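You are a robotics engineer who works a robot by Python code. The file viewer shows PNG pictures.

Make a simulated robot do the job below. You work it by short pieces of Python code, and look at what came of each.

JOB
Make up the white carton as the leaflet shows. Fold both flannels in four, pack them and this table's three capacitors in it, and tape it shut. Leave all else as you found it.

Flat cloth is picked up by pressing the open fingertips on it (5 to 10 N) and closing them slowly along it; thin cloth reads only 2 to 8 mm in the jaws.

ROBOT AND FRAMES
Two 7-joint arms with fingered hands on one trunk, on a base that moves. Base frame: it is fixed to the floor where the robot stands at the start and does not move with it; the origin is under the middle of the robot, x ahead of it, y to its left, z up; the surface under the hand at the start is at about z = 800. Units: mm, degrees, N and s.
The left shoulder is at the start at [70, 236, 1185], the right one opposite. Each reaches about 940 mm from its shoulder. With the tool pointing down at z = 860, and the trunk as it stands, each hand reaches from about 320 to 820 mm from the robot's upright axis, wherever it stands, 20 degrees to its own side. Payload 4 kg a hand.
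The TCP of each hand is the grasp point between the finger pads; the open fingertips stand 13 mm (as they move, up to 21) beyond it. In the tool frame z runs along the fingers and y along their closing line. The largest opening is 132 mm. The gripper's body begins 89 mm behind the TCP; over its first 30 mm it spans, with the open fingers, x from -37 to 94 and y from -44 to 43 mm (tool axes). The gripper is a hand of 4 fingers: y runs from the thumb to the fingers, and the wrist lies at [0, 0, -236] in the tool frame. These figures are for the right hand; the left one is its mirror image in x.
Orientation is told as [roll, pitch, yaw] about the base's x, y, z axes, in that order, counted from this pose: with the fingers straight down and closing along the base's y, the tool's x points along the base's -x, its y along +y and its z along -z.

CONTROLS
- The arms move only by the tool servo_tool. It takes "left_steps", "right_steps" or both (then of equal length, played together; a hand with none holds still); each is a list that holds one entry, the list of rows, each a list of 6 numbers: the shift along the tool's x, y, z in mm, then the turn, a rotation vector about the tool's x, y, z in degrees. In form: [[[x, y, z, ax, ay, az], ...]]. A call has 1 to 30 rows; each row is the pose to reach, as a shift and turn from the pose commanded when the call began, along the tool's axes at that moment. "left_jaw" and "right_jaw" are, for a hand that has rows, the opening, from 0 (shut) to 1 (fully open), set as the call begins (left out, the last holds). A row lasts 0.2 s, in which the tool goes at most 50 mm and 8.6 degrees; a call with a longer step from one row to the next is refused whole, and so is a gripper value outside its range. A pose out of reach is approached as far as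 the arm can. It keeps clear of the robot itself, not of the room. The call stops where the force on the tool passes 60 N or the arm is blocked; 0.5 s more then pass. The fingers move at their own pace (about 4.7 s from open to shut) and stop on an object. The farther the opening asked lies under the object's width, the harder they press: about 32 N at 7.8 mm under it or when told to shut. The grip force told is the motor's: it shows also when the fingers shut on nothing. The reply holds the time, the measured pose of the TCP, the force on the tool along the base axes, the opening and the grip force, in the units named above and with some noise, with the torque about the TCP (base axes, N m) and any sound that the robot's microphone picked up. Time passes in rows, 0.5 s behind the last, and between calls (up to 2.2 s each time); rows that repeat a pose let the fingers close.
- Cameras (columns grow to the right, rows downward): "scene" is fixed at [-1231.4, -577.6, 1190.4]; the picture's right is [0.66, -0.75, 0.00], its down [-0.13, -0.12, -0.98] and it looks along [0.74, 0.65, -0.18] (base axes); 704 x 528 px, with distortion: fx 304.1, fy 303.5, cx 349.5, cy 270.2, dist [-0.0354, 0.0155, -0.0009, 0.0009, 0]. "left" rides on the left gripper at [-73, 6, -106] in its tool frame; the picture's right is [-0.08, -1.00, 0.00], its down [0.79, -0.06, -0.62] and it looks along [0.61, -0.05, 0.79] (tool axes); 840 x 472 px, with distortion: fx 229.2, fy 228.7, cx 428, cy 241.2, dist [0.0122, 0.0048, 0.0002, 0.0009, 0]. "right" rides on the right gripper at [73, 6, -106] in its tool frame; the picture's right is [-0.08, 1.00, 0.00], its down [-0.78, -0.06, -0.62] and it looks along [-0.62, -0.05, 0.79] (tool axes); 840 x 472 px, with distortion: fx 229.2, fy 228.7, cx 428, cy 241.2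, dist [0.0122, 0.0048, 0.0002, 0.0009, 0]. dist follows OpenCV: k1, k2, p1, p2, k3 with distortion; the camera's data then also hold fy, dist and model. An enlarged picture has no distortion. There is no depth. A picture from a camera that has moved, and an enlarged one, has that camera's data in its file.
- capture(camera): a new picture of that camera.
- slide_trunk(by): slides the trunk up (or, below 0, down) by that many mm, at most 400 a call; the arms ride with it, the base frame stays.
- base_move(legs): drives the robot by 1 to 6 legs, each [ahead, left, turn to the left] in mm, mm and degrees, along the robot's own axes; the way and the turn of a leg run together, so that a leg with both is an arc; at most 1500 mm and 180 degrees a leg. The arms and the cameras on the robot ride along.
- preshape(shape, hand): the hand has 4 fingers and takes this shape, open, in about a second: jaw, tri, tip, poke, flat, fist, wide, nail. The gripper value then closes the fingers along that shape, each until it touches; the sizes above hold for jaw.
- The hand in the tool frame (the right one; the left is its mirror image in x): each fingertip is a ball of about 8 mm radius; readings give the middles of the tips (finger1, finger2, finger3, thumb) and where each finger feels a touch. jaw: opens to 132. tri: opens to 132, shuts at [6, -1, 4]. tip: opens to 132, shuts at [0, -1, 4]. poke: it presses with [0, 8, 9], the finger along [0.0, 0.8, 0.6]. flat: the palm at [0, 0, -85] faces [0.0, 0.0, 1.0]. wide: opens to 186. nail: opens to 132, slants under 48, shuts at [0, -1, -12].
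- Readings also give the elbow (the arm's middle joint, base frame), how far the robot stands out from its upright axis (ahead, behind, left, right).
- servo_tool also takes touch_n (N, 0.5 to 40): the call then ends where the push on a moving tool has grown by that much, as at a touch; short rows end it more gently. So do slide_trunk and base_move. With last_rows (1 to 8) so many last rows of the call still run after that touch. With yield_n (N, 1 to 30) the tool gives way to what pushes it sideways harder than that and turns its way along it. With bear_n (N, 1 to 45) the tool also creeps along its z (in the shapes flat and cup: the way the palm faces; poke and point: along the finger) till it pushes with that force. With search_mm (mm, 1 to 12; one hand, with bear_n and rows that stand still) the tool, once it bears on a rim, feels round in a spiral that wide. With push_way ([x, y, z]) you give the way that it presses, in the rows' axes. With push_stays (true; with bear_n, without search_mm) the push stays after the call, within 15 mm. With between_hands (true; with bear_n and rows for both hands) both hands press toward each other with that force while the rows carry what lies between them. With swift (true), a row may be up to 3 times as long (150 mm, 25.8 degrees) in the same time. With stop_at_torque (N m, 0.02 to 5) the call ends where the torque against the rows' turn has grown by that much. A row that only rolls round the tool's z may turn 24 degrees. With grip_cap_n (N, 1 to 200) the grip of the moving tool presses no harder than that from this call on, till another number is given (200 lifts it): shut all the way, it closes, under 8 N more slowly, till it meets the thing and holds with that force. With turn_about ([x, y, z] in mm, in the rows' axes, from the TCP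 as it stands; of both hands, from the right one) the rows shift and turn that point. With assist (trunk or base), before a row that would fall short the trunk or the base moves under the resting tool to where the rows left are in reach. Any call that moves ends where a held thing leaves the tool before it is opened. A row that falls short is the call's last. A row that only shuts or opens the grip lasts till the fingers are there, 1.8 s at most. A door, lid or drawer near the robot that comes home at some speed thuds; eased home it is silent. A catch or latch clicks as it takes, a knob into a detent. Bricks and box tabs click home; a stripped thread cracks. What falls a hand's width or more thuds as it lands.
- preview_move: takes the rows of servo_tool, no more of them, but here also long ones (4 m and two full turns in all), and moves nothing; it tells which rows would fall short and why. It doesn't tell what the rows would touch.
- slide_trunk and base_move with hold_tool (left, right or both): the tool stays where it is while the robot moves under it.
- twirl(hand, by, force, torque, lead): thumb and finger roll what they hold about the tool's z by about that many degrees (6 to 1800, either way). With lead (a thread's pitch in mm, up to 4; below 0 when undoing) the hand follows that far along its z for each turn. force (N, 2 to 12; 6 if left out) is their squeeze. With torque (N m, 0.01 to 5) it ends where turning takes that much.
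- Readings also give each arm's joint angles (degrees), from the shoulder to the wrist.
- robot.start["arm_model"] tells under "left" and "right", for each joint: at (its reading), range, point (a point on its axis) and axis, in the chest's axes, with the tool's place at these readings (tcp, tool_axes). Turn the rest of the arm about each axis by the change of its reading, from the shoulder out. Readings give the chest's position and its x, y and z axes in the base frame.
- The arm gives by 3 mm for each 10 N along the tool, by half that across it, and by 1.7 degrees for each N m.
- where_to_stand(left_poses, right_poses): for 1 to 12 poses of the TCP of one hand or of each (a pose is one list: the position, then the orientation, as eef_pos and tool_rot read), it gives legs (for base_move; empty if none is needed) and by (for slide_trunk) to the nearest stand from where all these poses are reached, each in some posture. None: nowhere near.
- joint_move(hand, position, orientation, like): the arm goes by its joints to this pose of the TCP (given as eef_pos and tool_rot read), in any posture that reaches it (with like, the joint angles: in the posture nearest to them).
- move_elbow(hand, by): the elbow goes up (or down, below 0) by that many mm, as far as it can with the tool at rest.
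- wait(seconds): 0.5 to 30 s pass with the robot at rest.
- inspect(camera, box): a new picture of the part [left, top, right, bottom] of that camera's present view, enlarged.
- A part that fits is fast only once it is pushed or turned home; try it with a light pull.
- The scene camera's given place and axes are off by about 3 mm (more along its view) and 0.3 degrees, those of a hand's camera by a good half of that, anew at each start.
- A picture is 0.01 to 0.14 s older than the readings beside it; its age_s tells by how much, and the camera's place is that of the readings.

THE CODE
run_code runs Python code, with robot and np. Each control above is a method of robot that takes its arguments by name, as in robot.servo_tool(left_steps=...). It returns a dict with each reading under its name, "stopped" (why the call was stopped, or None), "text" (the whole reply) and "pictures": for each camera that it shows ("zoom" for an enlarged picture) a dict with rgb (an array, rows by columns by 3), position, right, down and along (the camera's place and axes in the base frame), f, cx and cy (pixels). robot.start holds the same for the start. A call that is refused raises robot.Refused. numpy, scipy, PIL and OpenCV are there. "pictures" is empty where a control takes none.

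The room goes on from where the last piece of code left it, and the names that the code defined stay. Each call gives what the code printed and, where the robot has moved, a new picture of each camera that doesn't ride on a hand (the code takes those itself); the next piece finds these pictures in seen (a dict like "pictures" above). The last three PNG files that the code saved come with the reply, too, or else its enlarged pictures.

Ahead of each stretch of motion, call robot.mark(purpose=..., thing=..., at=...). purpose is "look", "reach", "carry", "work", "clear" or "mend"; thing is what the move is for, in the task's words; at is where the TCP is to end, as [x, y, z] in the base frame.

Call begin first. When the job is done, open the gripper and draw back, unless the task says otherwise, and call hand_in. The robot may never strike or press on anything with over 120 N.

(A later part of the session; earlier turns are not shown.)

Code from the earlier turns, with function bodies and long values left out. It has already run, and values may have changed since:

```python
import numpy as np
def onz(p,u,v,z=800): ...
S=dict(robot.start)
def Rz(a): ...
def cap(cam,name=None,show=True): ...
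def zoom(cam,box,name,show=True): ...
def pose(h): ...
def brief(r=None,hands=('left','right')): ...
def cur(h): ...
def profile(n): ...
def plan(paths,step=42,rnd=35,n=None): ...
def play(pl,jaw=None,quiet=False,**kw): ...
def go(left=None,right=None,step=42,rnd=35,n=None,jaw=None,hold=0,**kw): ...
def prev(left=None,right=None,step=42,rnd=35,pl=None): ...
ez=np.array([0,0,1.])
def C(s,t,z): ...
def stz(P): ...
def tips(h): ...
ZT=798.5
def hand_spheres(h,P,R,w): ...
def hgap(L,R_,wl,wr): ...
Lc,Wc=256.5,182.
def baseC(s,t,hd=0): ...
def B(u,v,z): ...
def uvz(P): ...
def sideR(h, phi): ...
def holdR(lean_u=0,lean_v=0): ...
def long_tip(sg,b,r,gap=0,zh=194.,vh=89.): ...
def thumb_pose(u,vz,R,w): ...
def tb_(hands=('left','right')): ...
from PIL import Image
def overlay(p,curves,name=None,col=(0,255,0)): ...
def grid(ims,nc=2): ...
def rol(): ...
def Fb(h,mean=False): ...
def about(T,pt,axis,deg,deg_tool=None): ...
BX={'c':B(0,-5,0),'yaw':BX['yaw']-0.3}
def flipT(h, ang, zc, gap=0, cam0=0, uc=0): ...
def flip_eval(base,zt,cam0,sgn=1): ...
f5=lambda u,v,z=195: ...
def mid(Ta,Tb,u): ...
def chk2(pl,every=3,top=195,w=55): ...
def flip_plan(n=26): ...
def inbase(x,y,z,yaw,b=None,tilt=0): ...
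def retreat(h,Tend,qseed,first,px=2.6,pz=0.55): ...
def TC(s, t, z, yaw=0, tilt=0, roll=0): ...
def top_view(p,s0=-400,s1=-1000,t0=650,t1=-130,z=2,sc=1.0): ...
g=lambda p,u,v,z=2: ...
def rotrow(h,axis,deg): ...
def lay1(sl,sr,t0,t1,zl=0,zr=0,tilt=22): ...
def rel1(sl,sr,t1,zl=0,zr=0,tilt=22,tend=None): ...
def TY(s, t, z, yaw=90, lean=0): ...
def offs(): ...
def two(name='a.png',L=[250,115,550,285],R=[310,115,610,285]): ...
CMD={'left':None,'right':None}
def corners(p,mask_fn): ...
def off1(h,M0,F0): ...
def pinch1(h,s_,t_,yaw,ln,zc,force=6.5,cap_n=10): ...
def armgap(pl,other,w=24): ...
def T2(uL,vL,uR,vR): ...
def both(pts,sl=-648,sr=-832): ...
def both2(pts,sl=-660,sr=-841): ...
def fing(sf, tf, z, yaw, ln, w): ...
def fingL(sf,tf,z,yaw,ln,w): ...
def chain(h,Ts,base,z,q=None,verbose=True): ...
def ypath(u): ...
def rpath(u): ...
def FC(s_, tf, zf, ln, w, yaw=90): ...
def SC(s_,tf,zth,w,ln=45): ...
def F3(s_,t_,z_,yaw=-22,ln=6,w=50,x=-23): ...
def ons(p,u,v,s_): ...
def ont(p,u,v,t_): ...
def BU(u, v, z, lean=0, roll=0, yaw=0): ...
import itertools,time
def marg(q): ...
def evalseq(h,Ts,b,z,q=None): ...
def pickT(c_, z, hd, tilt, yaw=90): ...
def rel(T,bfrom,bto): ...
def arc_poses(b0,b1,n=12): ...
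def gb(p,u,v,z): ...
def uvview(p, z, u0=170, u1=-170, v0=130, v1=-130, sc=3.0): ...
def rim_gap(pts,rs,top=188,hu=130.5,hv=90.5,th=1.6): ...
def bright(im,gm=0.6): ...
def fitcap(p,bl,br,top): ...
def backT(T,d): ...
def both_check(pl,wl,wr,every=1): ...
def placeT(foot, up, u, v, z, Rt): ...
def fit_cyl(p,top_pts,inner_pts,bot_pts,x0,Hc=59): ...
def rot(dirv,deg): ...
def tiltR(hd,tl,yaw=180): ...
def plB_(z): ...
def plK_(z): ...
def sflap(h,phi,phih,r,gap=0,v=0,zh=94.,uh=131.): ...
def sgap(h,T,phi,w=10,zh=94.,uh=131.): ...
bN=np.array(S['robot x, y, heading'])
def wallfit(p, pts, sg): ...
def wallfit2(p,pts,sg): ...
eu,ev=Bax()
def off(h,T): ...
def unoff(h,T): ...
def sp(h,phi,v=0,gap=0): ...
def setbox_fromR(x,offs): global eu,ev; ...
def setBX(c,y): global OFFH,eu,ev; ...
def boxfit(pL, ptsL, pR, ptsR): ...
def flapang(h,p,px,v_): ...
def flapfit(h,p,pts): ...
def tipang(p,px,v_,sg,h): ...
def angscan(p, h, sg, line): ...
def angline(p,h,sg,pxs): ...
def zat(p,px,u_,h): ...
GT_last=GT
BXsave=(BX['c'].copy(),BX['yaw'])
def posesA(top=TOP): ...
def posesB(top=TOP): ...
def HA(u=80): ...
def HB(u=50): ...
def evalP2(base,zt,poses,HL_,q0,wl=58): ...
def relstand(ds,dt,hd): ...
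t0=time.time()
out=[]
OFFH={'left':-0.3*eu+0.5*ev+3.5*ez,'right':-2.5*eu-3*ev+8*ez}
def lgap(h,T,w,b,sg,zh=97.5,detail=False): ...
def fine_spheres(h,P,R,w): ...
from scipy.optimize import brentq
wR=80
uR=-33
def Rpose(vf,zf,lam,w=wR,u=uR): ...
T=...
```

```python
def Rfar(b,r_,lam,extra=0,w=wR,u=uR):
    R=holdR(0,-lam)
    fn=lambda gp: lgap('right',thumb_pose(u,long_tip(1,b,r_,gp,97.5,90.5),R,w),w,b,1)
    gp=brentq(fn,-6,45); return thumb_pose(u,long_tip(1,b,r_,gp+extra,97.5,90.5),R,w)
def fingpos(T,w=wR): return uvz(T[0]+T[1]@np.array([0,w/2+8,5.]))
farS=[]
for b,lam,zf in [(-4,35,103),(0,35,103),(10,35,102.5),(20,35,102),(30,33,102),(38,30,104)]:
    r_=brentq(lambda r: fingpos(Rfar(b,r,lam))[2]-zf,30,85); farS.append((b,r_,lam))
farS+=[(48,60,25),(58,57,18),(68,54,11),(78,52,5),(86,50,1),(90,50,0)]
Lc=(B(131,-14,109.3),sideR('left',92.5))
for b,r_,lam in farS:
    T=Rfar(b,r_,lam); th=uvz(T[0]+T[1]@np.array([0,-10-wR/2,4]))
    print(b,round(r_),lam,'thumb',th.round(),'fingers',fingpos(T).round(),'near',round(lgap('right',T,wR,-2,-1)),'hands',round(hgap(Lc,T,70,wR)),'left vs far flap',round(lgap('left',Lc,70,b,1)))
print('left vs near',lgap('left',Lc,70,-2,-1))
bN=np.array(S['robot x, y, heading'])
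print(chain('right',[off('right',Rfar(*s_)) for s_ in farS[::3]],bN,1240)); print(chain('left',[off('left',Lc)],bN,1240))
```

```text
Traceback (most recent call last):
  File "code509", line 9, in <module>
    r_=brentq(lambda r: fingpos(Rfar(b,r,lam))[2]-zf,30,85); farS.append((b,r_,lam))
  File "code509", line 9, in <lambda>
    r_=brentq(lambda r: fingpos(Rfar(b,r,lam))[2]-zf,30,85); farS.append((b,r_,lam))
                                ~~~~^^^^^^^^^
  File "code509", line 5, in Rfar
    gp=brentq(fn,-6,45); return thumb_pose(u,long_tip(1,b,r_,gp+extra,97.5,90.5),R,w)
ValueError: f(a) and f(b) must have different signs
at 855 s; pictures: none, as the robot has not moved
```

```python
def Rfar(b,r_,lam,extra=0,w=wR,u=uR):
    R=holdR(0,-lam); mk=lambda gp: thumb_pose(u,long_tip(1,b,r_,gp,97.5,90.5),R,w)
    gp=40.
    for _ in range(30):
        c,rr=hand_spheres('right',*mk(gp),w); c=c[-9:]; rr=rr[-9:]
        q=np.array([uvz(x) for x in c]); a_=np.radians(b); o=np.array([90.5,97.5]); d=np.array([-np.sin(a_),np.cos(a_)])
        k=np.clip((q[:,1:]-o)@d,0,91); e=(np.linalg.norm(q[:,1:]-o-k[:,None]*d,axis=1)-rr-1.5).min()
        if e<0.1: break
        gp-=min(e,8)
    return mk(gp+extra)
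print([np.round(x).tolist() for x in (hand_spheres('right',np.zeros(3),np.eye(3),80)[0][-9:])])
farS=[]
for b,lam,zf in [(-4,35,103),(0,35,103),(10,35,102.5),(20,35,102),(30,33,102),(38,30,104)]:
    rs=np.arange(50,80,1.); zs=np.array([fingpos(Rfar(b,r,lam))[2] for r in rs]); farS.append((b,float(rs[np.abs(zs-zf).argmin()]),lam))
farS+=[(48,60,25),(58,57,18),(68,54,11),(78,52,5),(86,50,1),(90,50,0)]
Lc=(B(131,-14,109.3),sideR('left',92.5))
for b,r_,lam in farS:
    T=Rfar(b,r_,lam); th=uvz(T[0]+T[1]@np.array([0,-10-wR/2,4]))
    print(b,round(r_),lam,'thumb',th.round(),'fingers',fingpos(T).round(),'near',round(lgap('right',T,wR,-2,-1)),'hands',round(hgap(Lc,T,70,wR)),'left vs far flap',round(lgap('left',Lc,70,b,1)))
print('left vs near',lgap('left',Lc,70,-2,-1))
bN=np.array(S['robot x, y, heading'])
print(chain('right',[off('right',Rfar(*s_)) for s_ in farS[::3]],bN,1240)); print(chain('left',[off('left',Lc)],bN,1240))
```

```text
[[23.0, 26.0, -92.0], [0.0, -50.0, 4.0], [0.0, -50.0, -7.0], [0.0, -50.0, -18.0], [0.0, -51.0, -33.0], [0.0, -52.0, -47.0], [0.0, -44.0, -62.0], [0.0, -36.0, -77.0], [0.0, -28.0, -92.0]]
-4 65 35 thumb [-33. 129. 160.] fingers [-33.  49. 103.] near 76 hands 42 left vs far flap 46
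0 63 35 thumb [-33. 122. 160.] fingers [-33.  43. 103.] near 70 hands 40 left vs far flap 42
10 58 35 thumb [-33. 107. 159.] fingers [-33.  27. 102.] near 54 hands 35 left vs far flap 31
20 58 35 thumb [-33.  90. 159.] fingers [-33.  10. 102.] near 39 hands 34 left vs far flap 19
30 60 33 thumb [-33.  72. 156.] fingers [-33. -10. 102.] near 26 hands 36 left vs far flap 5
38 63 30 thumb [-33.  60. 154.] fingers [-33. -24. 104.] near 21 hands 39 left vs far flap -6
48 60 25 thumb [-33.  53. 145.] fingers [-33. -36. 103.] near 20 hands 39 left vs far flap -6
58 57 18 thumb [-33.  47. 136.] fingers [-33. -45. 105.] near 16 hands 37 left vs far flap -5
68 54 11 thumb [-33.  44. 127.] fingers [-33. -52. 107.] near 16 hands 36 left vs far flap -5
78 52 5 thumb [-33.  42. 118.] fingers [-33. -56. 109.] near 18 hands 34 left vs far flap -4
86 50 1 thumb [-33.  41. 111.] fingers [-33. -57. 108.] near 19 hands 34 left vs far flap -4
90 50 0 thumb [-33.  41. 108.] fingers [-33. -58. 106.] near 19 hands 34 left vs far flap -1
left vs near 17.52505394652583
[(0, 185, 535, [108, 12, -124, 90, -57, -17, -4]), (0, 185, 542, [110, 12, -123, 98, -60, -20, 2]), (0, 187, 545, [110, 14, -121, 99, -63, -10, 2]), (0, 186, 531, [107, 12, -119, 84, -65, 15, -10])]
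[(0, 179, 528, [107, 8, -127, 74, -63, 24, -33])]
at 855 s; pictures: none, as the robot has not moved
```

```python
wL=58
def Lclamp(z): return off('left',(B(131,-20,z),sideR('left',92.5)))
c_now=BX['c'].copy(); c_new=C(278,55,0); dBox=c_new-c_now; print(dBox@eu,dBox@ev)
R0s=off('right',Rfar(*farS[0],extra=7)); Rh=(R0s[0]+dBox+ez*58,R0s[1])
P0,R0_=cur('right')
Rp=[(P0+ez*45+ev*8,mid((P0,R0_),Rh,0.4)),(Rh[0]-ev*35+ez*8,mid((P0,R0_),Rh,0.85)),Rh]
plR=plan({'right':Rp},n=12,rnd=30)
plL=plan({'left':[Lclamp(140),Lclamp(116)]},n=12,rnd=25)
for i in range(12):
    w_=min(80,14+5.6*(i+1)); T=unoff('right',plR['right'][i]); TL=unoff('left',plL['left'][i])
    print(uvz(T[0]).round(),round(lgap('right',T,w_,-4,1)),round(lgap('right',T,w_,-2,-1)),'| L',uvz(TL[0]).round(),round(lgap('left',TL,min(58,w_),-2,-1)),round(hgap(TL,T,min(58,w_),w_)))
r_=prev(pl={'left':plL['left'],'right':plR['right']})
```

```text
-28.34171242801816 18.684091428561445
[-78.   1. 149.] 42 41 | L [ 80.  -1. 149.] 41 69
[-78.   2. 157.] 44 40 | L [ 85.  -3. 148.] 38 71
[-78.   4. 168.] 48 41 | L [ 91.  -5. 147.] 35 74
[-78.   7. 179.] 48 44 | L [ 97.  -7. 146.] 31 78
[-77.  13. 187.] 42 49 | L [104. -10. 145.] 28 79
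[-74.  24. 192.] 30 57 | L [110. -12. 144.] 25 78
[-70.  39. 194.] 17 68 | L [116. -14. 142.] 21 77
[-67.  54. 197.] 12 79 | L [123. -17. 139.] 18 77
[-64.  70. 198.] 19 91 | L [128. -19. 133.] 16 80
[-62.  89. 197.] 31 106 | L [131. -20. 125.] 14 84
[-61. 104. 194.] 16 119 | L [131. -20. 119.] 14 89
[-61. 111. 192.] 10 124 | L [131. -20. 116.] 14 92
every row is in reach
left fingertips at the last pose, as now bent (base frame): [[510.0, 122.0, 911.0], [521.0, 102.0, 909.0], [533.0, 82.0, 908.0], [549.0, 118.0, 911.0]]
right fingertips at the last pose, as now bent (base frame): [[739.0, 0.0, 984.0], [727.0, 19.0, 984.0], [714.0, 38.0, 984.0], [748.0, 33.0, 1003.0]]
at 855 s; pictures: scene
```

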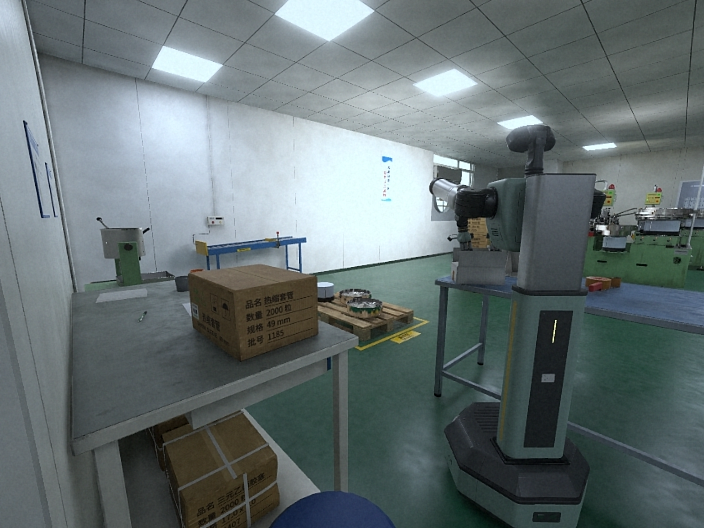

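```python
robot.mark(purpose='reach',thing="carton's long flaps",at=[float(x) for x in R0s[0]+dBox])
r=play({'left':plL['left'],'right':plR['right']},jaw={'left':wL/132,'right':wR/132})
tb_()
pl_=cap('left','l',False); pr_=cap('right','r',False)
Image.fromarray(grid([bright(pl_['rgb'],.7),bright(pr_['rgb'],.7)])).save('a.png')
z=zoom('scene',[435,225,525,295],'c',True)
```

```text
t 857.8 stopped=None base=[125.4, -349.3, 39.9] chestz=1240.0
 L P[534.5, 109.6, 915.0] rpy[0.2, -2.7, 121.1] F[0.3, 0.5, 0.8] M[-0.04, 0.06, 0.02] w56.8 g0.1 q[108, 8, -125, 77, -64, 23, -31]
 R P[734.9, 25.3, 996.1] rpy[-34.7, 0.0, 122.7] F[1.1, -0.8, 1.3] M[0.03, 0.27, 0.11] w78.4 g0.1 q[115, 16, -124, 90, -58, -11, -9]
  >> left_touch: [-, -, [27.6, 36.8, 14.9], -] | left joints allow a turn about the tool's z of: [150.0, -210.0] | right joints allow a turn about the tool's z of: [190.0, -170.0] | stops so far: 1, the hardest at 85 N
  left [122.6 -20.4 116.5] [[146.3, -57.4, 112.9], [123.4, -57.8, 110.9], [99.8, -57.0, 110.6], [122.1, 17.6, 112.5]]
  right [-54.6 105.7 197.6] [[-78.2, 69.8, 165.6], [-54.6, 68.8, 166.3], [-32.2, 69.6, 165.8], [-53.2, 147.6, 222.5]]
at 858 s; pictures: scene, a.png, c.png
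```

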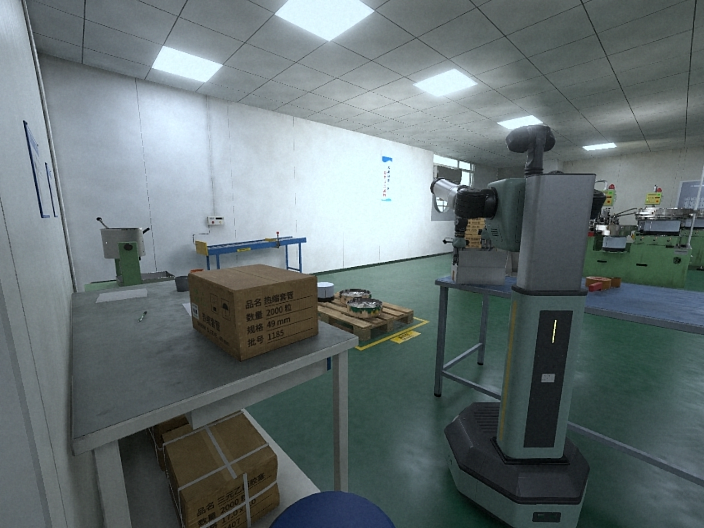

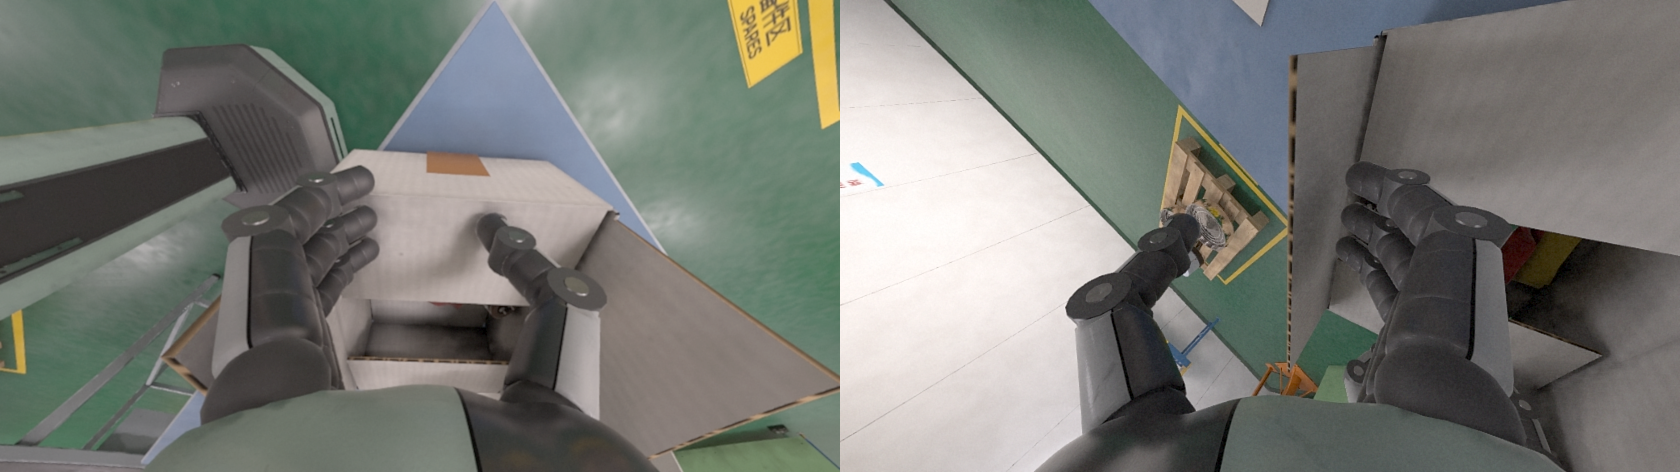

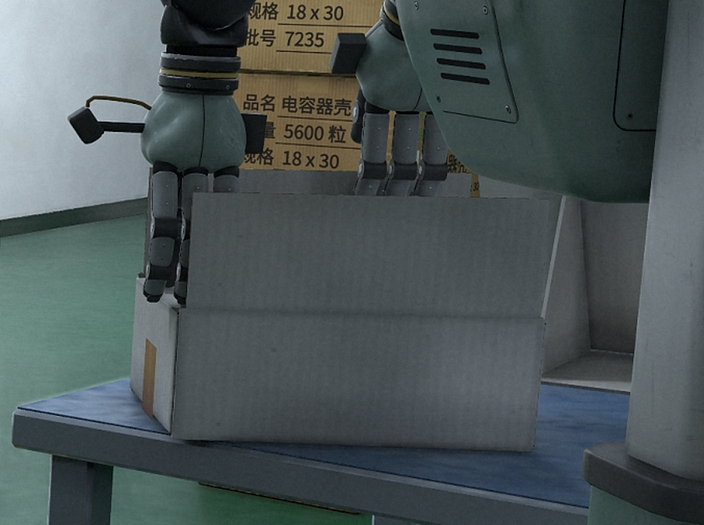

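```python
CMD['left']=CMD['right']=None
print(uvz(onz(pl_,615,213,ZT+99)),uvz(onz(pl_,400,200,ZT+99)),uvz(onz(pl_,550,208,ZT+99)))
def Lclamp(z): return off('left',(B(130,-20,z),sideR('left',92.5)))
robot.mark(purpose='work',thing='carton',at=[float(x) for x in Lclamp(109)[0]])
r=play({'left':[Lclamp(113.5),Lclamp(111)]},quiet=True)
r=play({'left':[Lclamp(109.5)]*3},bear_n=13)
tb_(['left']); print(Fb('left'))
pl_=cap('left','l',False); Image.fromarray(bright(pl_['rgb'],.7)).save('a.png')
```

```text
[129.6  95.2  99. ] [129.7 -38.2  99. ] [130.4  54.1  99. ]
t 859.8 stopped=None base=[125.4, -349.3, 39.9] chestz=1240.2
 L P[531.7, 116.0, 912.8] rpy[-0.1, -2.5, 121.7] F[-0.1, -0.8, 12.3] M[-0.1, 0.2, 0.05] w57.2 g0.0 q[108, 9, -126, 77, -64, 23, -31]
  >> left_mean force: [0.09, -0.75, 11.79] | left_touch: [-, [0.1, 37.8, 14.1], [18.2, 37.6, 14.4], [-0.4, -42.7, 13.9]] | right_mean force: [1.36, -0.45, 1.18] | left joints allow a turn about the tool's z of: [150.0, -210.0] | stops so far: 1, the hardest at 85 N
  left [129.5 -19.4 114.3] [[152.8, -56.7, 110.4], [129.5, -56.1, 109.4], [106.9, -56.2, 108.3], [129.4, 18.6, 110.5]]
(array([-0.6, -0.5, 12.3]), array([0.2, 0. , 0.1]))
at 860 s; pictures: scene, a.png
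```

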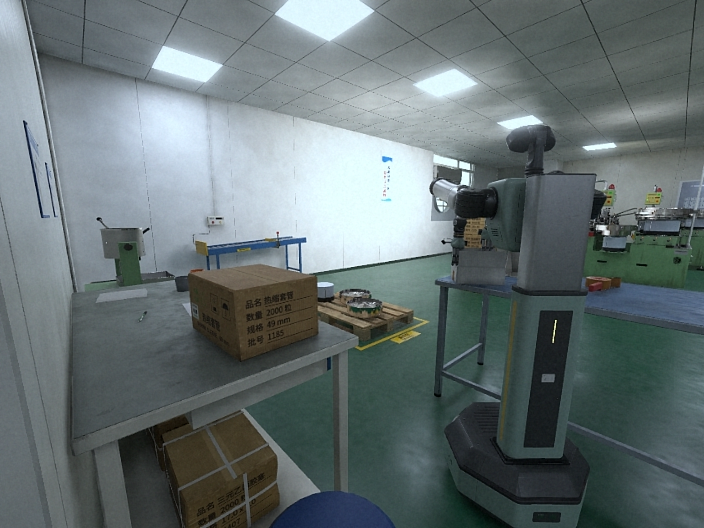

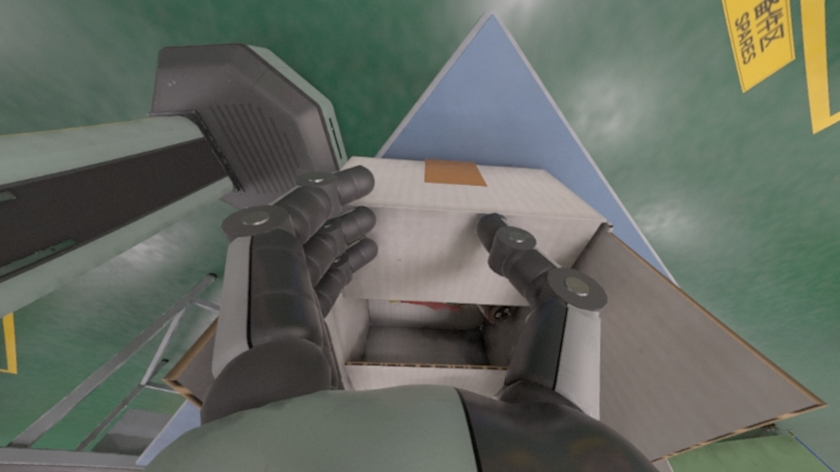

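```python
import inspect as _ins
brief()
print(uvz(pose('left')[0]), uvz(pose('right')[0]), CMD)
print(dBox@eu,dBox@ev, c_new, stz(c_new))
z=zoom('scene',[425,205,545,305],'z')
cap('left','l'); cap('right','r')
```

```text
t 859.8 stopped=None base=[125.4, -349.3, 39.9] chestz=1240.2
 L P[531.7, 116.0, 912.8] rpy[-0.1, -2.5, 121.7] F[-0.1, -0.8, 12.3] M[-0.1, 0.2, 0.05] w57.2 g0.0 q[108, 9, -126, 77, -64, 23, -31]
 R P[733.9, 24.3, 996.3] rpy[-34.7, 0.0, 122.7] F[1.2, -0.4, 1.1] M[0.0, 0.26, 0.08] w78.4 g0.1 q[115, 16, -124, 90, -58, -11, -9]
[129.5 -19.4 114.3] [-54.9 104.3 197.8] {'left': None, 'right': None}
-28.34171242801816 18.684091428561445 [647.1   1.8 798.5] [278.  55.   0.]
at 860 s; pictures: z.png, l.png, r.png
```

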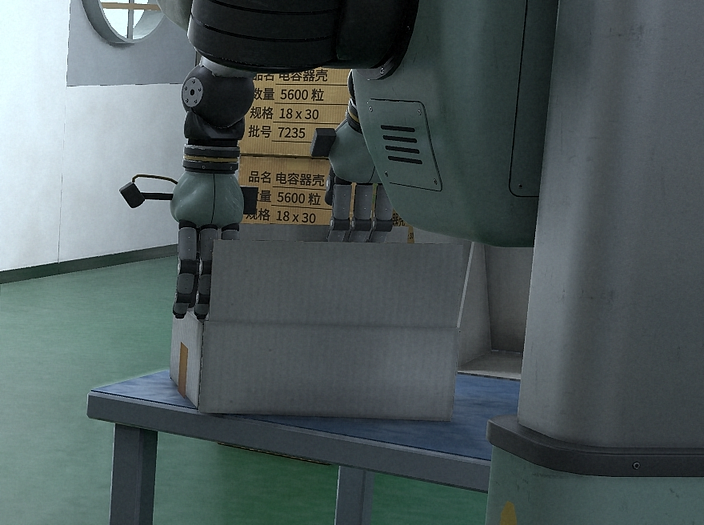

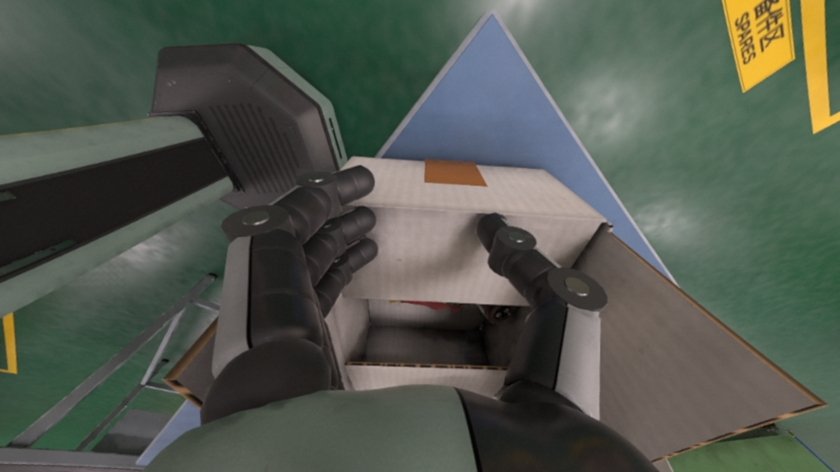

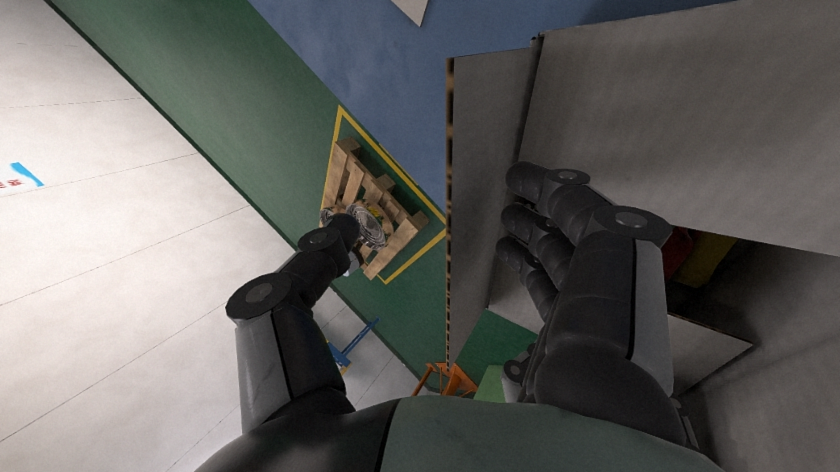

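```python
for h in ('left','right'):
    c,rr=hand_spheres(h,*unoff(h,pose(h)),S[h+'_width'])
    q=np.array([uvz(x) for x in c])
    idx=np.argsort(q[:,2])[:14]
    print(h); print(np.c_[q[idx],rr[idx]].round(1))
print([k for k in S.keys()])
```

```text
left
[[107.1 -56.5 104.7   8.5]
 [130.  -56.5 105.7   8.5]
 [153.  -56.5 106.7   8.5]
 [129.9  18.7 106.9   8.5]
 [106.6 -60.  114.5  10.5]
 [129.6 -60.  115.5  10.5]
 [152.6 -59.9 116.5  10.5]
 [129.5  20.3 117.4  10.5]
 [106.2 -63.5 124.3  10.5]
 [129.2 -63.4 125.3  10.5]
 [152.2 -63.4 126.3  10.5]
 [129.   22.  128.   10.5]
 [105.5 -65.  140.8  10.5]
 [128.5 -65.  141.8  10.5]]
right
[[-30.   70.9 158.8   8.5]
 [-53.   71.3 158.8   8.5]
 [-76.   71.7 158.8   8.5]
 [-30.1  63.6 166.3  10.5]
 [-53.1  64.  166.3  10.5]
 [-76.1  64.4 166.3  10.5]
 [-30.2  56.3 173.7  10.5]
 [-53.2  56.7 173.7  10.5]
 [-76.2  57.1 173.7  10.5]
 [-76.4  48.  187.5  10.5]
 [-53.4  47.6 187.5  10.5]
 [-30.4  47.2 187.5  10.5]
 [-30.5  38.1 201.2  10.5]
 [-76.5  38.9 201.2  10.5]]
['stopped', 'text', 't', 'left_eef_pos', 'left_tool_rot', 'left_force', 'left_moment', 'left_width', 'left_gripper_force', 'left_shape', 'left_fingertips', 'left_joint angles', 'left_elbow', 'right_eef_pos', 'right_tool_rot', 'right_force', 'right_moment', 'right_width', 'right_gripper_force', 'right_shape', 'right_fingertips', 'right_joint angles', 'right_elbow', 'trunk travel left (down, up)', 'robot x, y, heading', 'stands out', 'chest position', 'chest axes', 'pictures', 'arm_model', "left joints allow a turn about the tool's z of", "right joints allow a turn about the tool's z of", 'left_mean force', 'right_mean force', 'left_touch', 'right_touch', 'stopped in row 10 (left hand)', 'right_still pressing with', 'stopped in row 9 (left hand)', 'stopped in row 5 (right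 hand)', 'left_still pressing with', 'heard', 'stopped in row 3 (right hand)', 'stopped in row 3 (left hand)', 'stopped in row 2 (left hand)', 'right hand out of reach, approached as far as the arm can', 'left hand out of reach, approached as far as the arm can', 'stopped in row 6 (left hand)', 'cut short', 'stopped in row 6 (right hand)', 'stops so far', 'stopped in row 7 (left hand)']
at 860 s; pictures: none, as the robot has not moved
```

```python
P,R=pose('left')
robot.mark(purpose='mend',thing='white carton',at=(P+dBox).round().tolist())
n=6; u_=profile(n)[0]
pl={'left':[(P+dBox*x,R) for x in u_]+[(P+dBox,R)]}
r=play(pl,bear_n=14)
print(uvz(pose('left')[0]), uvz(pose('right')[0]))
z=zoom('scene',[425,205,545,305],'z')
cap('left','l'); cap('right','r')
```

```text
t 861.7 stopped=None base=[125.4, -349.3, 39.9] chestz=1240.1
 L P[559.3, 103.9, 907.0] rpy[0.5, -3.0, 121.5] F[-4.1, 2.5, 10.7] M[0.02, 0.29, -0.17] w57.6 g0.1 q[106, 3, -126, 68, -65, 26, -33]
  >> left_touch: [[-18.0, 39.5, 11.5], [-5.1, 34.7, 14.0], -, [-6.2, -43.4, 14.1]] | left joints allow a turn about the tool's z of: [150.0, -210.0] | stops so far: 1, the hardest at 85 N
[104.7  -2.3 108.5] [-54.6 104.5 198.1]
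at 862 s; pictures: scene, z.png, l.png, r.png
```

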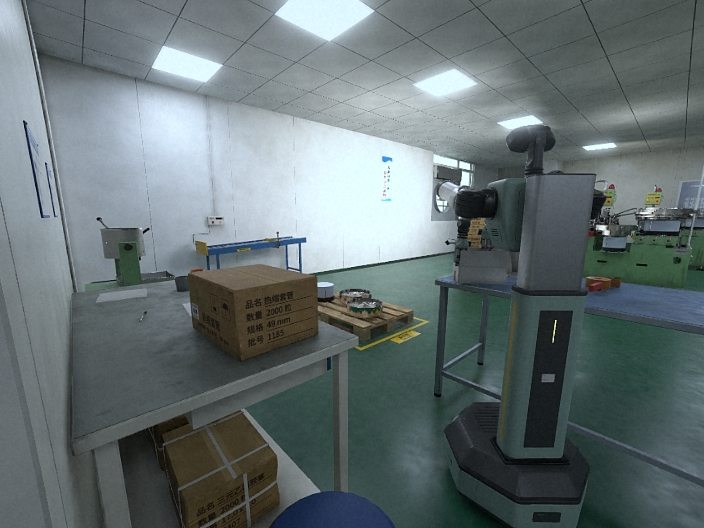

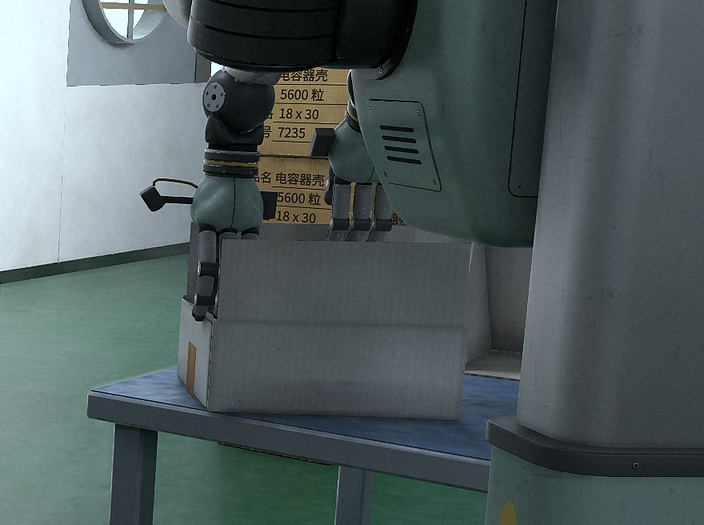

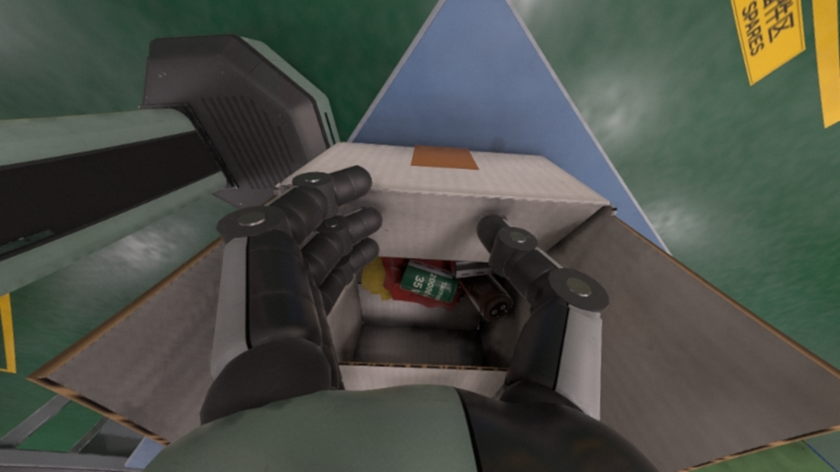

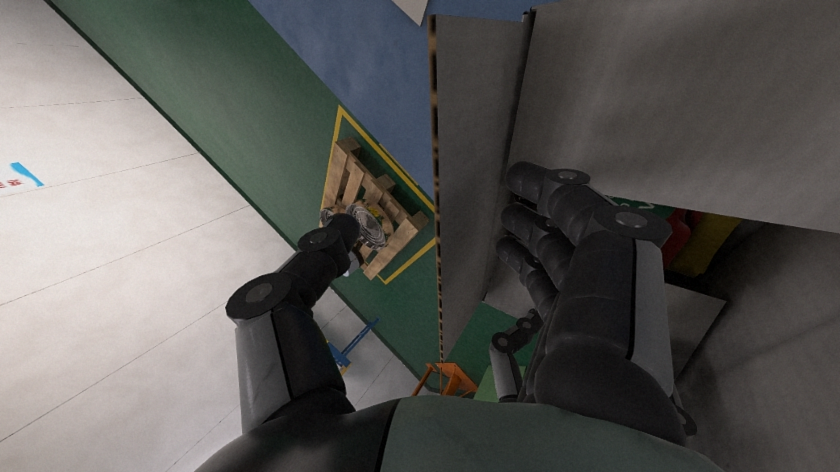

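```python
pL=zoom('left',[240,90,640,315],'zl'); pR=zoom('right',[330,0,650,180],'zr')
```

```text
at 862 s; pictures: zl.png, zr.png
```

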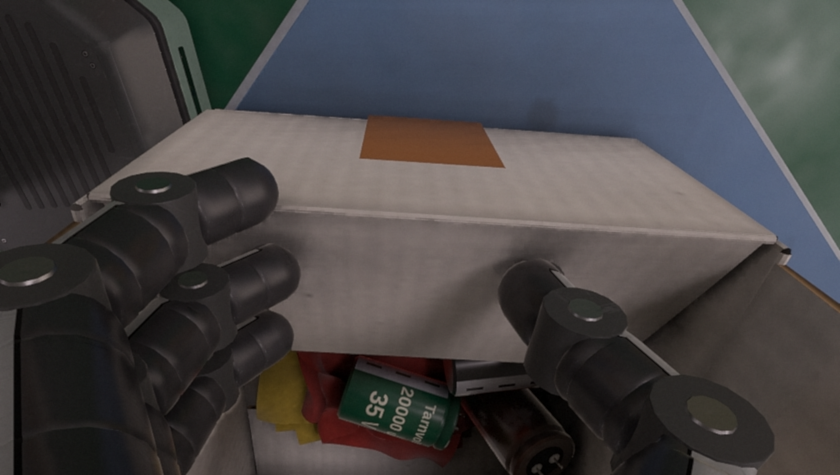

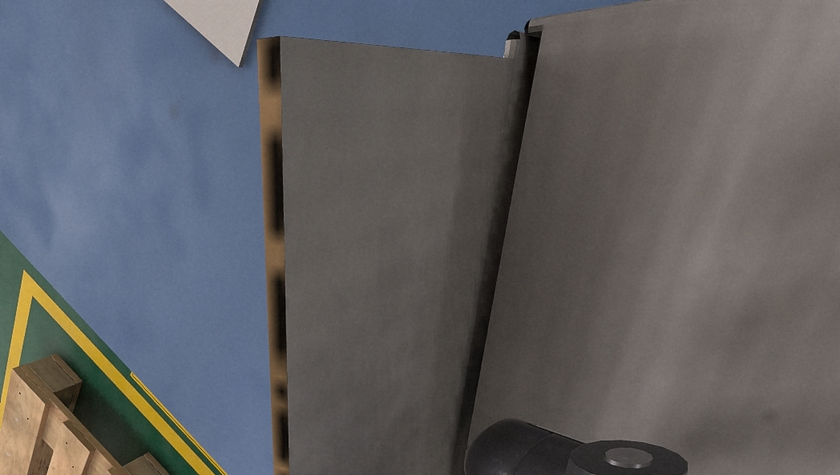

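```python
ptsL=[(132,-91,0,209,110),(132,91,0,637,139),(132,88,95,775,239)]
ptsR=[(-132,88,95,528,20),(-126,96,188,269,38)]
x,res=boxfit(pL,ptsL,pR,ptsR); print(x,res)
cN=B(x[0],x[1],0); print(stz(cN))
# table edge in the left picture
for px,py in [(224,108),(296,0),(680,0),(838,255)]:
    print(stz(onz(pL,px,py,ZT)).round(1))
for px,py in [(209,110),(637,139)]:
    print(stz(onz(pL,px,py,ZT)).round(1), gb(pL,px,py,0))
```

```text
[-9.2  7.9 -0.6] [  2.3  -5.4   1.4   3.8  -5.4   0.4  14.7   1.8 -12.4   1.5]
[286.1  34.6   0. ]
[ 334.3 -114.     0. ]
[ 386.2 -114.6    0. ]
[485.2  -9.    0. ]
[486.  148.8   0. ]
[ 329.3 -118.2    0. ] [120.5 -83.6   0. ]
[447.   24.5   0. ] [122.2 101.4   0. ]
at 862 s; pictures: none, as the robot has not moved
```

```python
setBX(cN,38.6)
P,R=pose('left'); d2=c_new-cN; d2[2]=0
print(d2@eu,d2@ev,uvz(P))
robot.mark(purpose='mend',thing='white carton',at=(P+d2).round().tolist())
n=4; u_=profile(n)[0]
pl={'left':[(P+d2*x,R) for x in u_]}
r=play(pl,jaw={'left':46/132})
pL=zoom('left',[240,90,640,315],'zl'); pR=zoom('right',[300,0,620,180],'zr')
print(uvz(pose('left')[0]))
```

```text
-19.06595940864893 10.91746190486905 [113.8 -11.  108.5]
t 863.0 stopped=None base=[125.4, -349.3, 39.9] chestz=1240.1
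 L P[579.1, 93.2, 906.5] rpy[0.4, -3.0, 121.5] F[-4.0, 1.6, 11.5] M[-0.05, 0.5, -0.09] w49.2 g0.1 q[105, -1, -127, 63, -65, 28, -34]
  >> left_touch: [[-17.9, 37.5, 11.4], [-5.7, 32.2, 14.2], -, [-5.4, -36.9, 13.7]] | left joints allow a turn about the tool's z of: [150.0, -220.0] | stops so far: 1, the hardest at 85 N
[ 94.4   0.3 108. ]
at 863 s; pictures: scene, zl.png, zr.png
```

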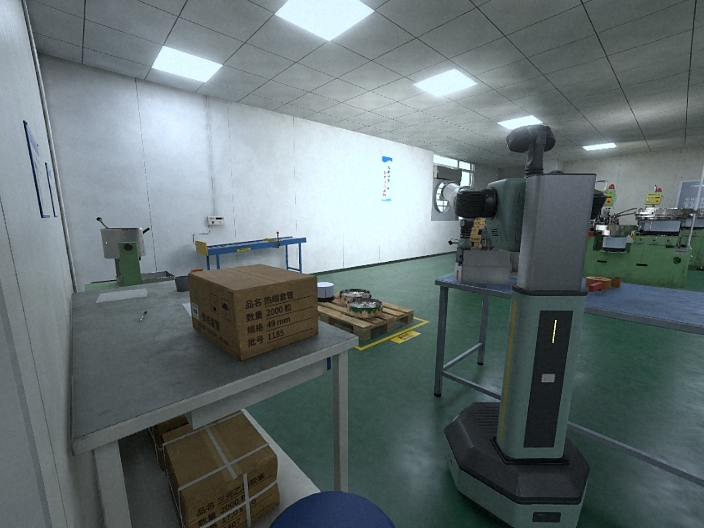

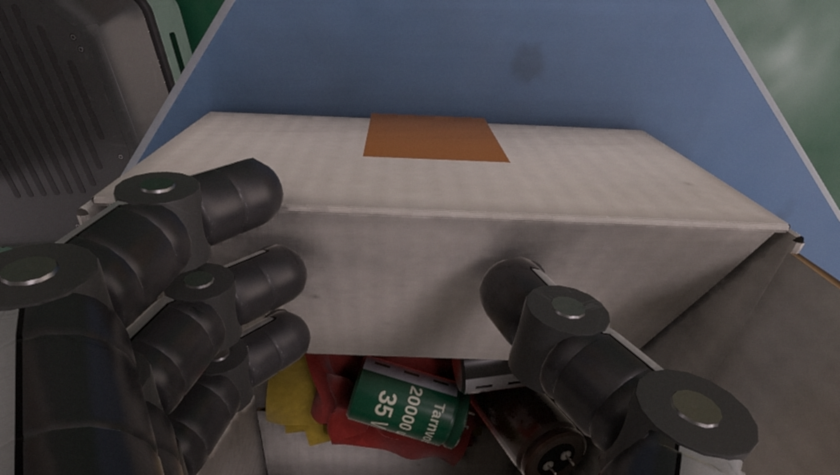

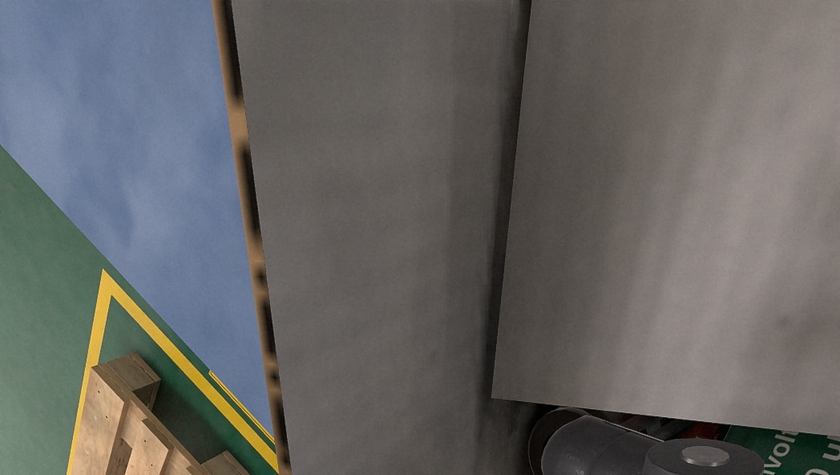

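```python
pRf=cap('right','r',False)
ptsL=[(132,-91,0,211,112),(132,91,0,642,130),(132,88,95,788,231)]
x,res=boxfit(pL,ptsL,pR,[]); print(x,res)
def boxcurves(h,x=(0,0,0),bf=-4,bn=-2,phL=105,phR=84):
    Rr=Rz(x[2]); W=lambda u,v,z: B(x[0],x[1],0)+Rr@(u*eu+v*ev)+ez*z+OFFH[h]
    L=lambda a,b,n=12:[W(*(np.array(a)*(1-k)+np.array(b)*k)) for k in np.linspace(0,1,n)]
    cs=[]
    for z in (0,96):
        cs+= [L((132,-92,z),(132,92,z)),L((-132,-92,z),(-132,92,z)),L((132,92,z),(-132,92,z)),L((132,-92,z),(-132,-92,z))]
    for sg,b in ((1,bf),(-1,bn)):
        a=np.radians(b); v=sg*(90.5-91*np.sin(a)); z=97.5+91*np.cos(a)
        cs+=[L((126,v,z),(-126,v,z)),L((126,v,z),(126,sg*90.5,97.5)),L((-126,v,z),(-126,sg*90.5,97.5))]
    for sg,b in ((1,phL),(-1,phR)):
        if b is None: continue
        a=np.radians(b); u=sg*(130.5-91*np.sin(a)); z=94+91*np.cos(a)
        cs+=[L((u,-87,z),(u,87,z)),L((u,87,z),(sg*130.5,87,94)),L((u,-87,z),(sg*130.5,-87,94))]
    return cs
overlay(pRf,boxcurves('right',x),'o1.png'); overlay(pR,boxcurves('right',x),'o2.png'); overlay(pL,boxcurves('left',x),'o3.png')
```

```text
[-18.5  17.    1.9] [ 4.5 -0.7  3.5  3.3 -5.  -4.3]
at 863 s; pictures: o1.png, o2.png, o3.png
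```

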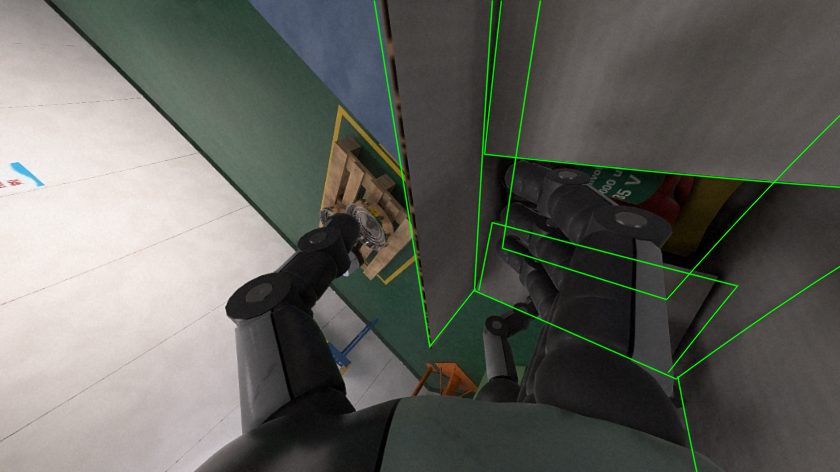

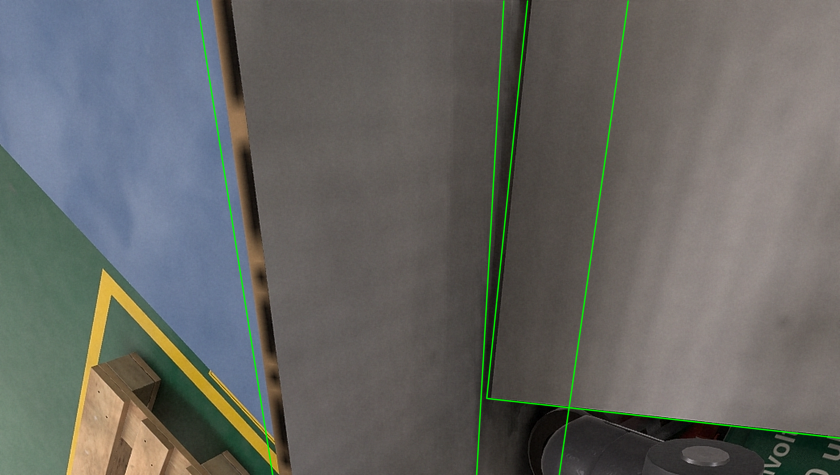

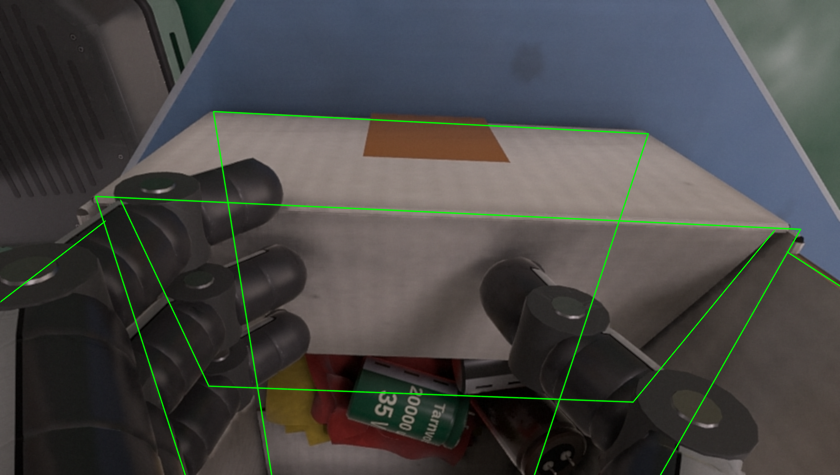

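```python
print(BX,x)
if abs(BX['yaw']-38.6)<1e-6:
    cN2=B(-18.5,16.3,0); setBX(cN2,38.6+1.6)
print(stz(BX['c']),BX['yaw'])
brief()
TL=unoff('left',pose('left')); print(uvz(TL[0]), [uvz(t-OFFH['left']).round(1) for t in tips('left')])
for b in (10,20,25,30,34,38,42): print(b,np.round(lgap('left',TL,49,b,1,detail=True),1))
for b,r_,lam in farS:
    T=Rfar(b,r_,lam); print(b,uvz(T[0]).round(1),fingpos(T).round(1), 'near',round(lgap('right',T,wR,-2,-1),1))
```

```text
{'c': array([627.9,  12.4, 798.5]), 'yaw': 38.6} [-18.5  17.    1.9]
[281.8  58.9   0. ] 40.2
t 863.0 stopped=None base=[125.4, -349.3, 39.9] chestz=1240.1
 L P[579.1, 93.2, 906.5] rpy[0.4, -3.0, 121.5] F[-4.0, 1.6, 11.5] M[-0.05, 0.5, -0.09] w49.2 g0.1 q[105, -1, -127, 63, -65, 28, -34]
 R P[733.8, 24.5, 996.6] rpy[-34.7, 0.0, 122.7] F[1.4, -0.6, 1.2] M[0.02, 0.3, 0.09] w78.4 g0.1 q[115, 16, -124, 90, -58, -11, -9]
[113.6 -13.3 104.5] [array([137.2, -49.3, 102. ]), array([114.5, -46. ,  99.8]), array([ 91.2, -45.3,  98.8]), array([112.9,  19.2, 100.2])]
10 [34.2 61.4 37. ]
20 [22.8 68.5 37. ]
25 [16.  87.8 38. ]
30 [ 8.2 89.9 38. ]
34 [ 1.9 91.  38. ]
38 [-4.4 91.  38. ]
42 [-10.4  91.   38. ]
-4 [-33.   85.6 134.6] [-33.   49.1 102.9] near 75.6
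0 [-33.   79.2 135.1] [-33.   42.7 103.5] near 69.7
10 [-33.   63.3 133.8] [-33.   26.8 102.2] near 54.4
20 [-33.   46.5 133.5] [-33.   10.1 101.9] near 38.9
30 [-33.   27.9 132.2] [-33.   -9.6 101.9] near 25.8
38 [-33.   14.7 132.1] [-33.  -24.4 103.8] near 20.8
48 [-33.    5.6 127.6] [-33.  -35.8 102.8] near 19.8
58 [-33.   -1.3 124.5] [-33.  -45.4 105. ] near 16.3
68 [-33.   -5.7 121.4] [-33.  -51.8 107.3] near 16.3
78 [-33.   -8.4 117.7] [-33.  -55.8 108.6] near 17.9
86 [-33.   -8.7 114.1] [-33.  -56.6 108.3] near 19.3
90 [-33.   -9.5 111.5] [-33.  -57.5 106.5] near 18.7
at 863 s; pictures: none, as the robot has not moved
```

```python
T0=unoff('right',pose('right')); T1=Rfar(*farS[0],extra=7)
print(uvz(T0[0]),uvz(T1[0]))
via=(T1[0]+ez*30+ev*2,T1[1])
pl=plan({'right':[off('right',via),off('right',T1)]},step=20,rnd=15)
for T in pl['right']:
    Tt=unoff('right',T); print(uvz(Tt[0]).round(1),np.round(lgap('right',Tt,wR,-3.5,1,detail=True),1),round(lgap('right',Tt,wR,-2,-1),1),fingpos(Tt).round(1))
both_check(pl,49,wR,every=2)
fold=[off('right',Rfar(*f)) for f in farS]
both_check({'right':pl['right'][-1:]+fold},49,wR,every=2)
```

```text
[-26.   82.6 190.1] [-33.   92.6 134.1]
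[-30.6  90.4 172.7] [24.5 91.  34. ] 96.6 [-30.5  53.9 141.1]
[-32.9  93.7 153.7] [17.5 91.  35. ] 90.2 [-32.9  57.3 122. ]
[-33.   92.6 134.1] [ 6.7 91.  37. ] 82.1 [-33.   56.1 102.5]
0 r [-33  87 181] e0 st121 rim29 low141 gap 39
2 r [-36  90 142] e0 st110 rim12 low102 gap 30
{'left': [104, -2, -128, 61, -65, 29, -35], 'right': [109, 15, -127, 87, -52, -15, -11]}
0 r [-36  90 142] e0 st110 rim12 low102 gap 30
2 r [-36  76 143] e0 st119 rim3 low103 gap 25
4 r [-36  44 142] e0 st143 rim-6 low101 gap 19
6 r [-36  12 140] e0 st168 rim22 low103 gap 26
8 r [-36  -4 133] e0 st178 rim11 low104 gap 24
10 r [-35 -11 126] e0 st182 rim13 low108 gap 19
12 r [-35 -13 120] e0 st181 rim15 low106 gap 19
{'left': [104, -2, -128, 61, -65, 29, -35], 'right': [107, 12, -124, 76, -65, 23, -19]}
at 863 s; pictures: none, as the robot has not moved
```

```python
uR=-46
RF=lambda f,**k: off('right',Rfar(*f,u=uR,**k))
T1=RF(farS[0],extra=6); via=(T1[0]+ez*30+ev*2,T1[1])
PL,RL=pose('left')
robot.mark(purpose='reach',thing='far long flap of the carton',at=T1[0].round().tolist())
r=go(left=[(PL-ez*2.2+eu*1.0,RL)],right=[via,T1],n=6,rnd=15)
print(uvz(unoff('right',pose('right'))[0]),uvz(unoff('left',pose('left'))[0]))
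two('a.png',L=[240,90,640,315],R=[220,80,700,350])
z=zoom('scene',[435,215,535,295],'z')
```

```text
t 865.4 stopped=None base=[125.4, -349.3, 39.9] chestz=1240.1
 L P[579.6, 92.3, 906.8] rpy[0.4, -3.0, 121.5] F[-3.2, -0.1, 16.0] M[-0.06, 0.49, -0.02] w48.0 g0.0 q[105, -1, -127, 62, -65, 28, -34]
 R P[752.5, 12.4, 940.8] rpy[-35.1, -0.1, 122.8] F[0.9, -0.4, 2.2] M[-0.05, 0.32, 0.07] w78.0 g0.0 q[109, 17, -126, 89, -53, -16, -12]
  >> left_touch: [[-18.7, 31.7, 11.6], [-5.0, 26.9, 13.4], -, [-6.4, -39.4, 14.3]] | right_touch: [[27.8, 49.1, 14.8], -, -, -] | left joints allow a turn about the tool's z of: [150.0, -220.0] | right joints allow a turn about the tool's z of: [210.0, -170.0] | stops so far: 1, the hardest at 85 N
[-46.4  91.8 134.3] [112.5 -13.4 104.8]
at 866 s; pictures: scene, a.png, z.png
```

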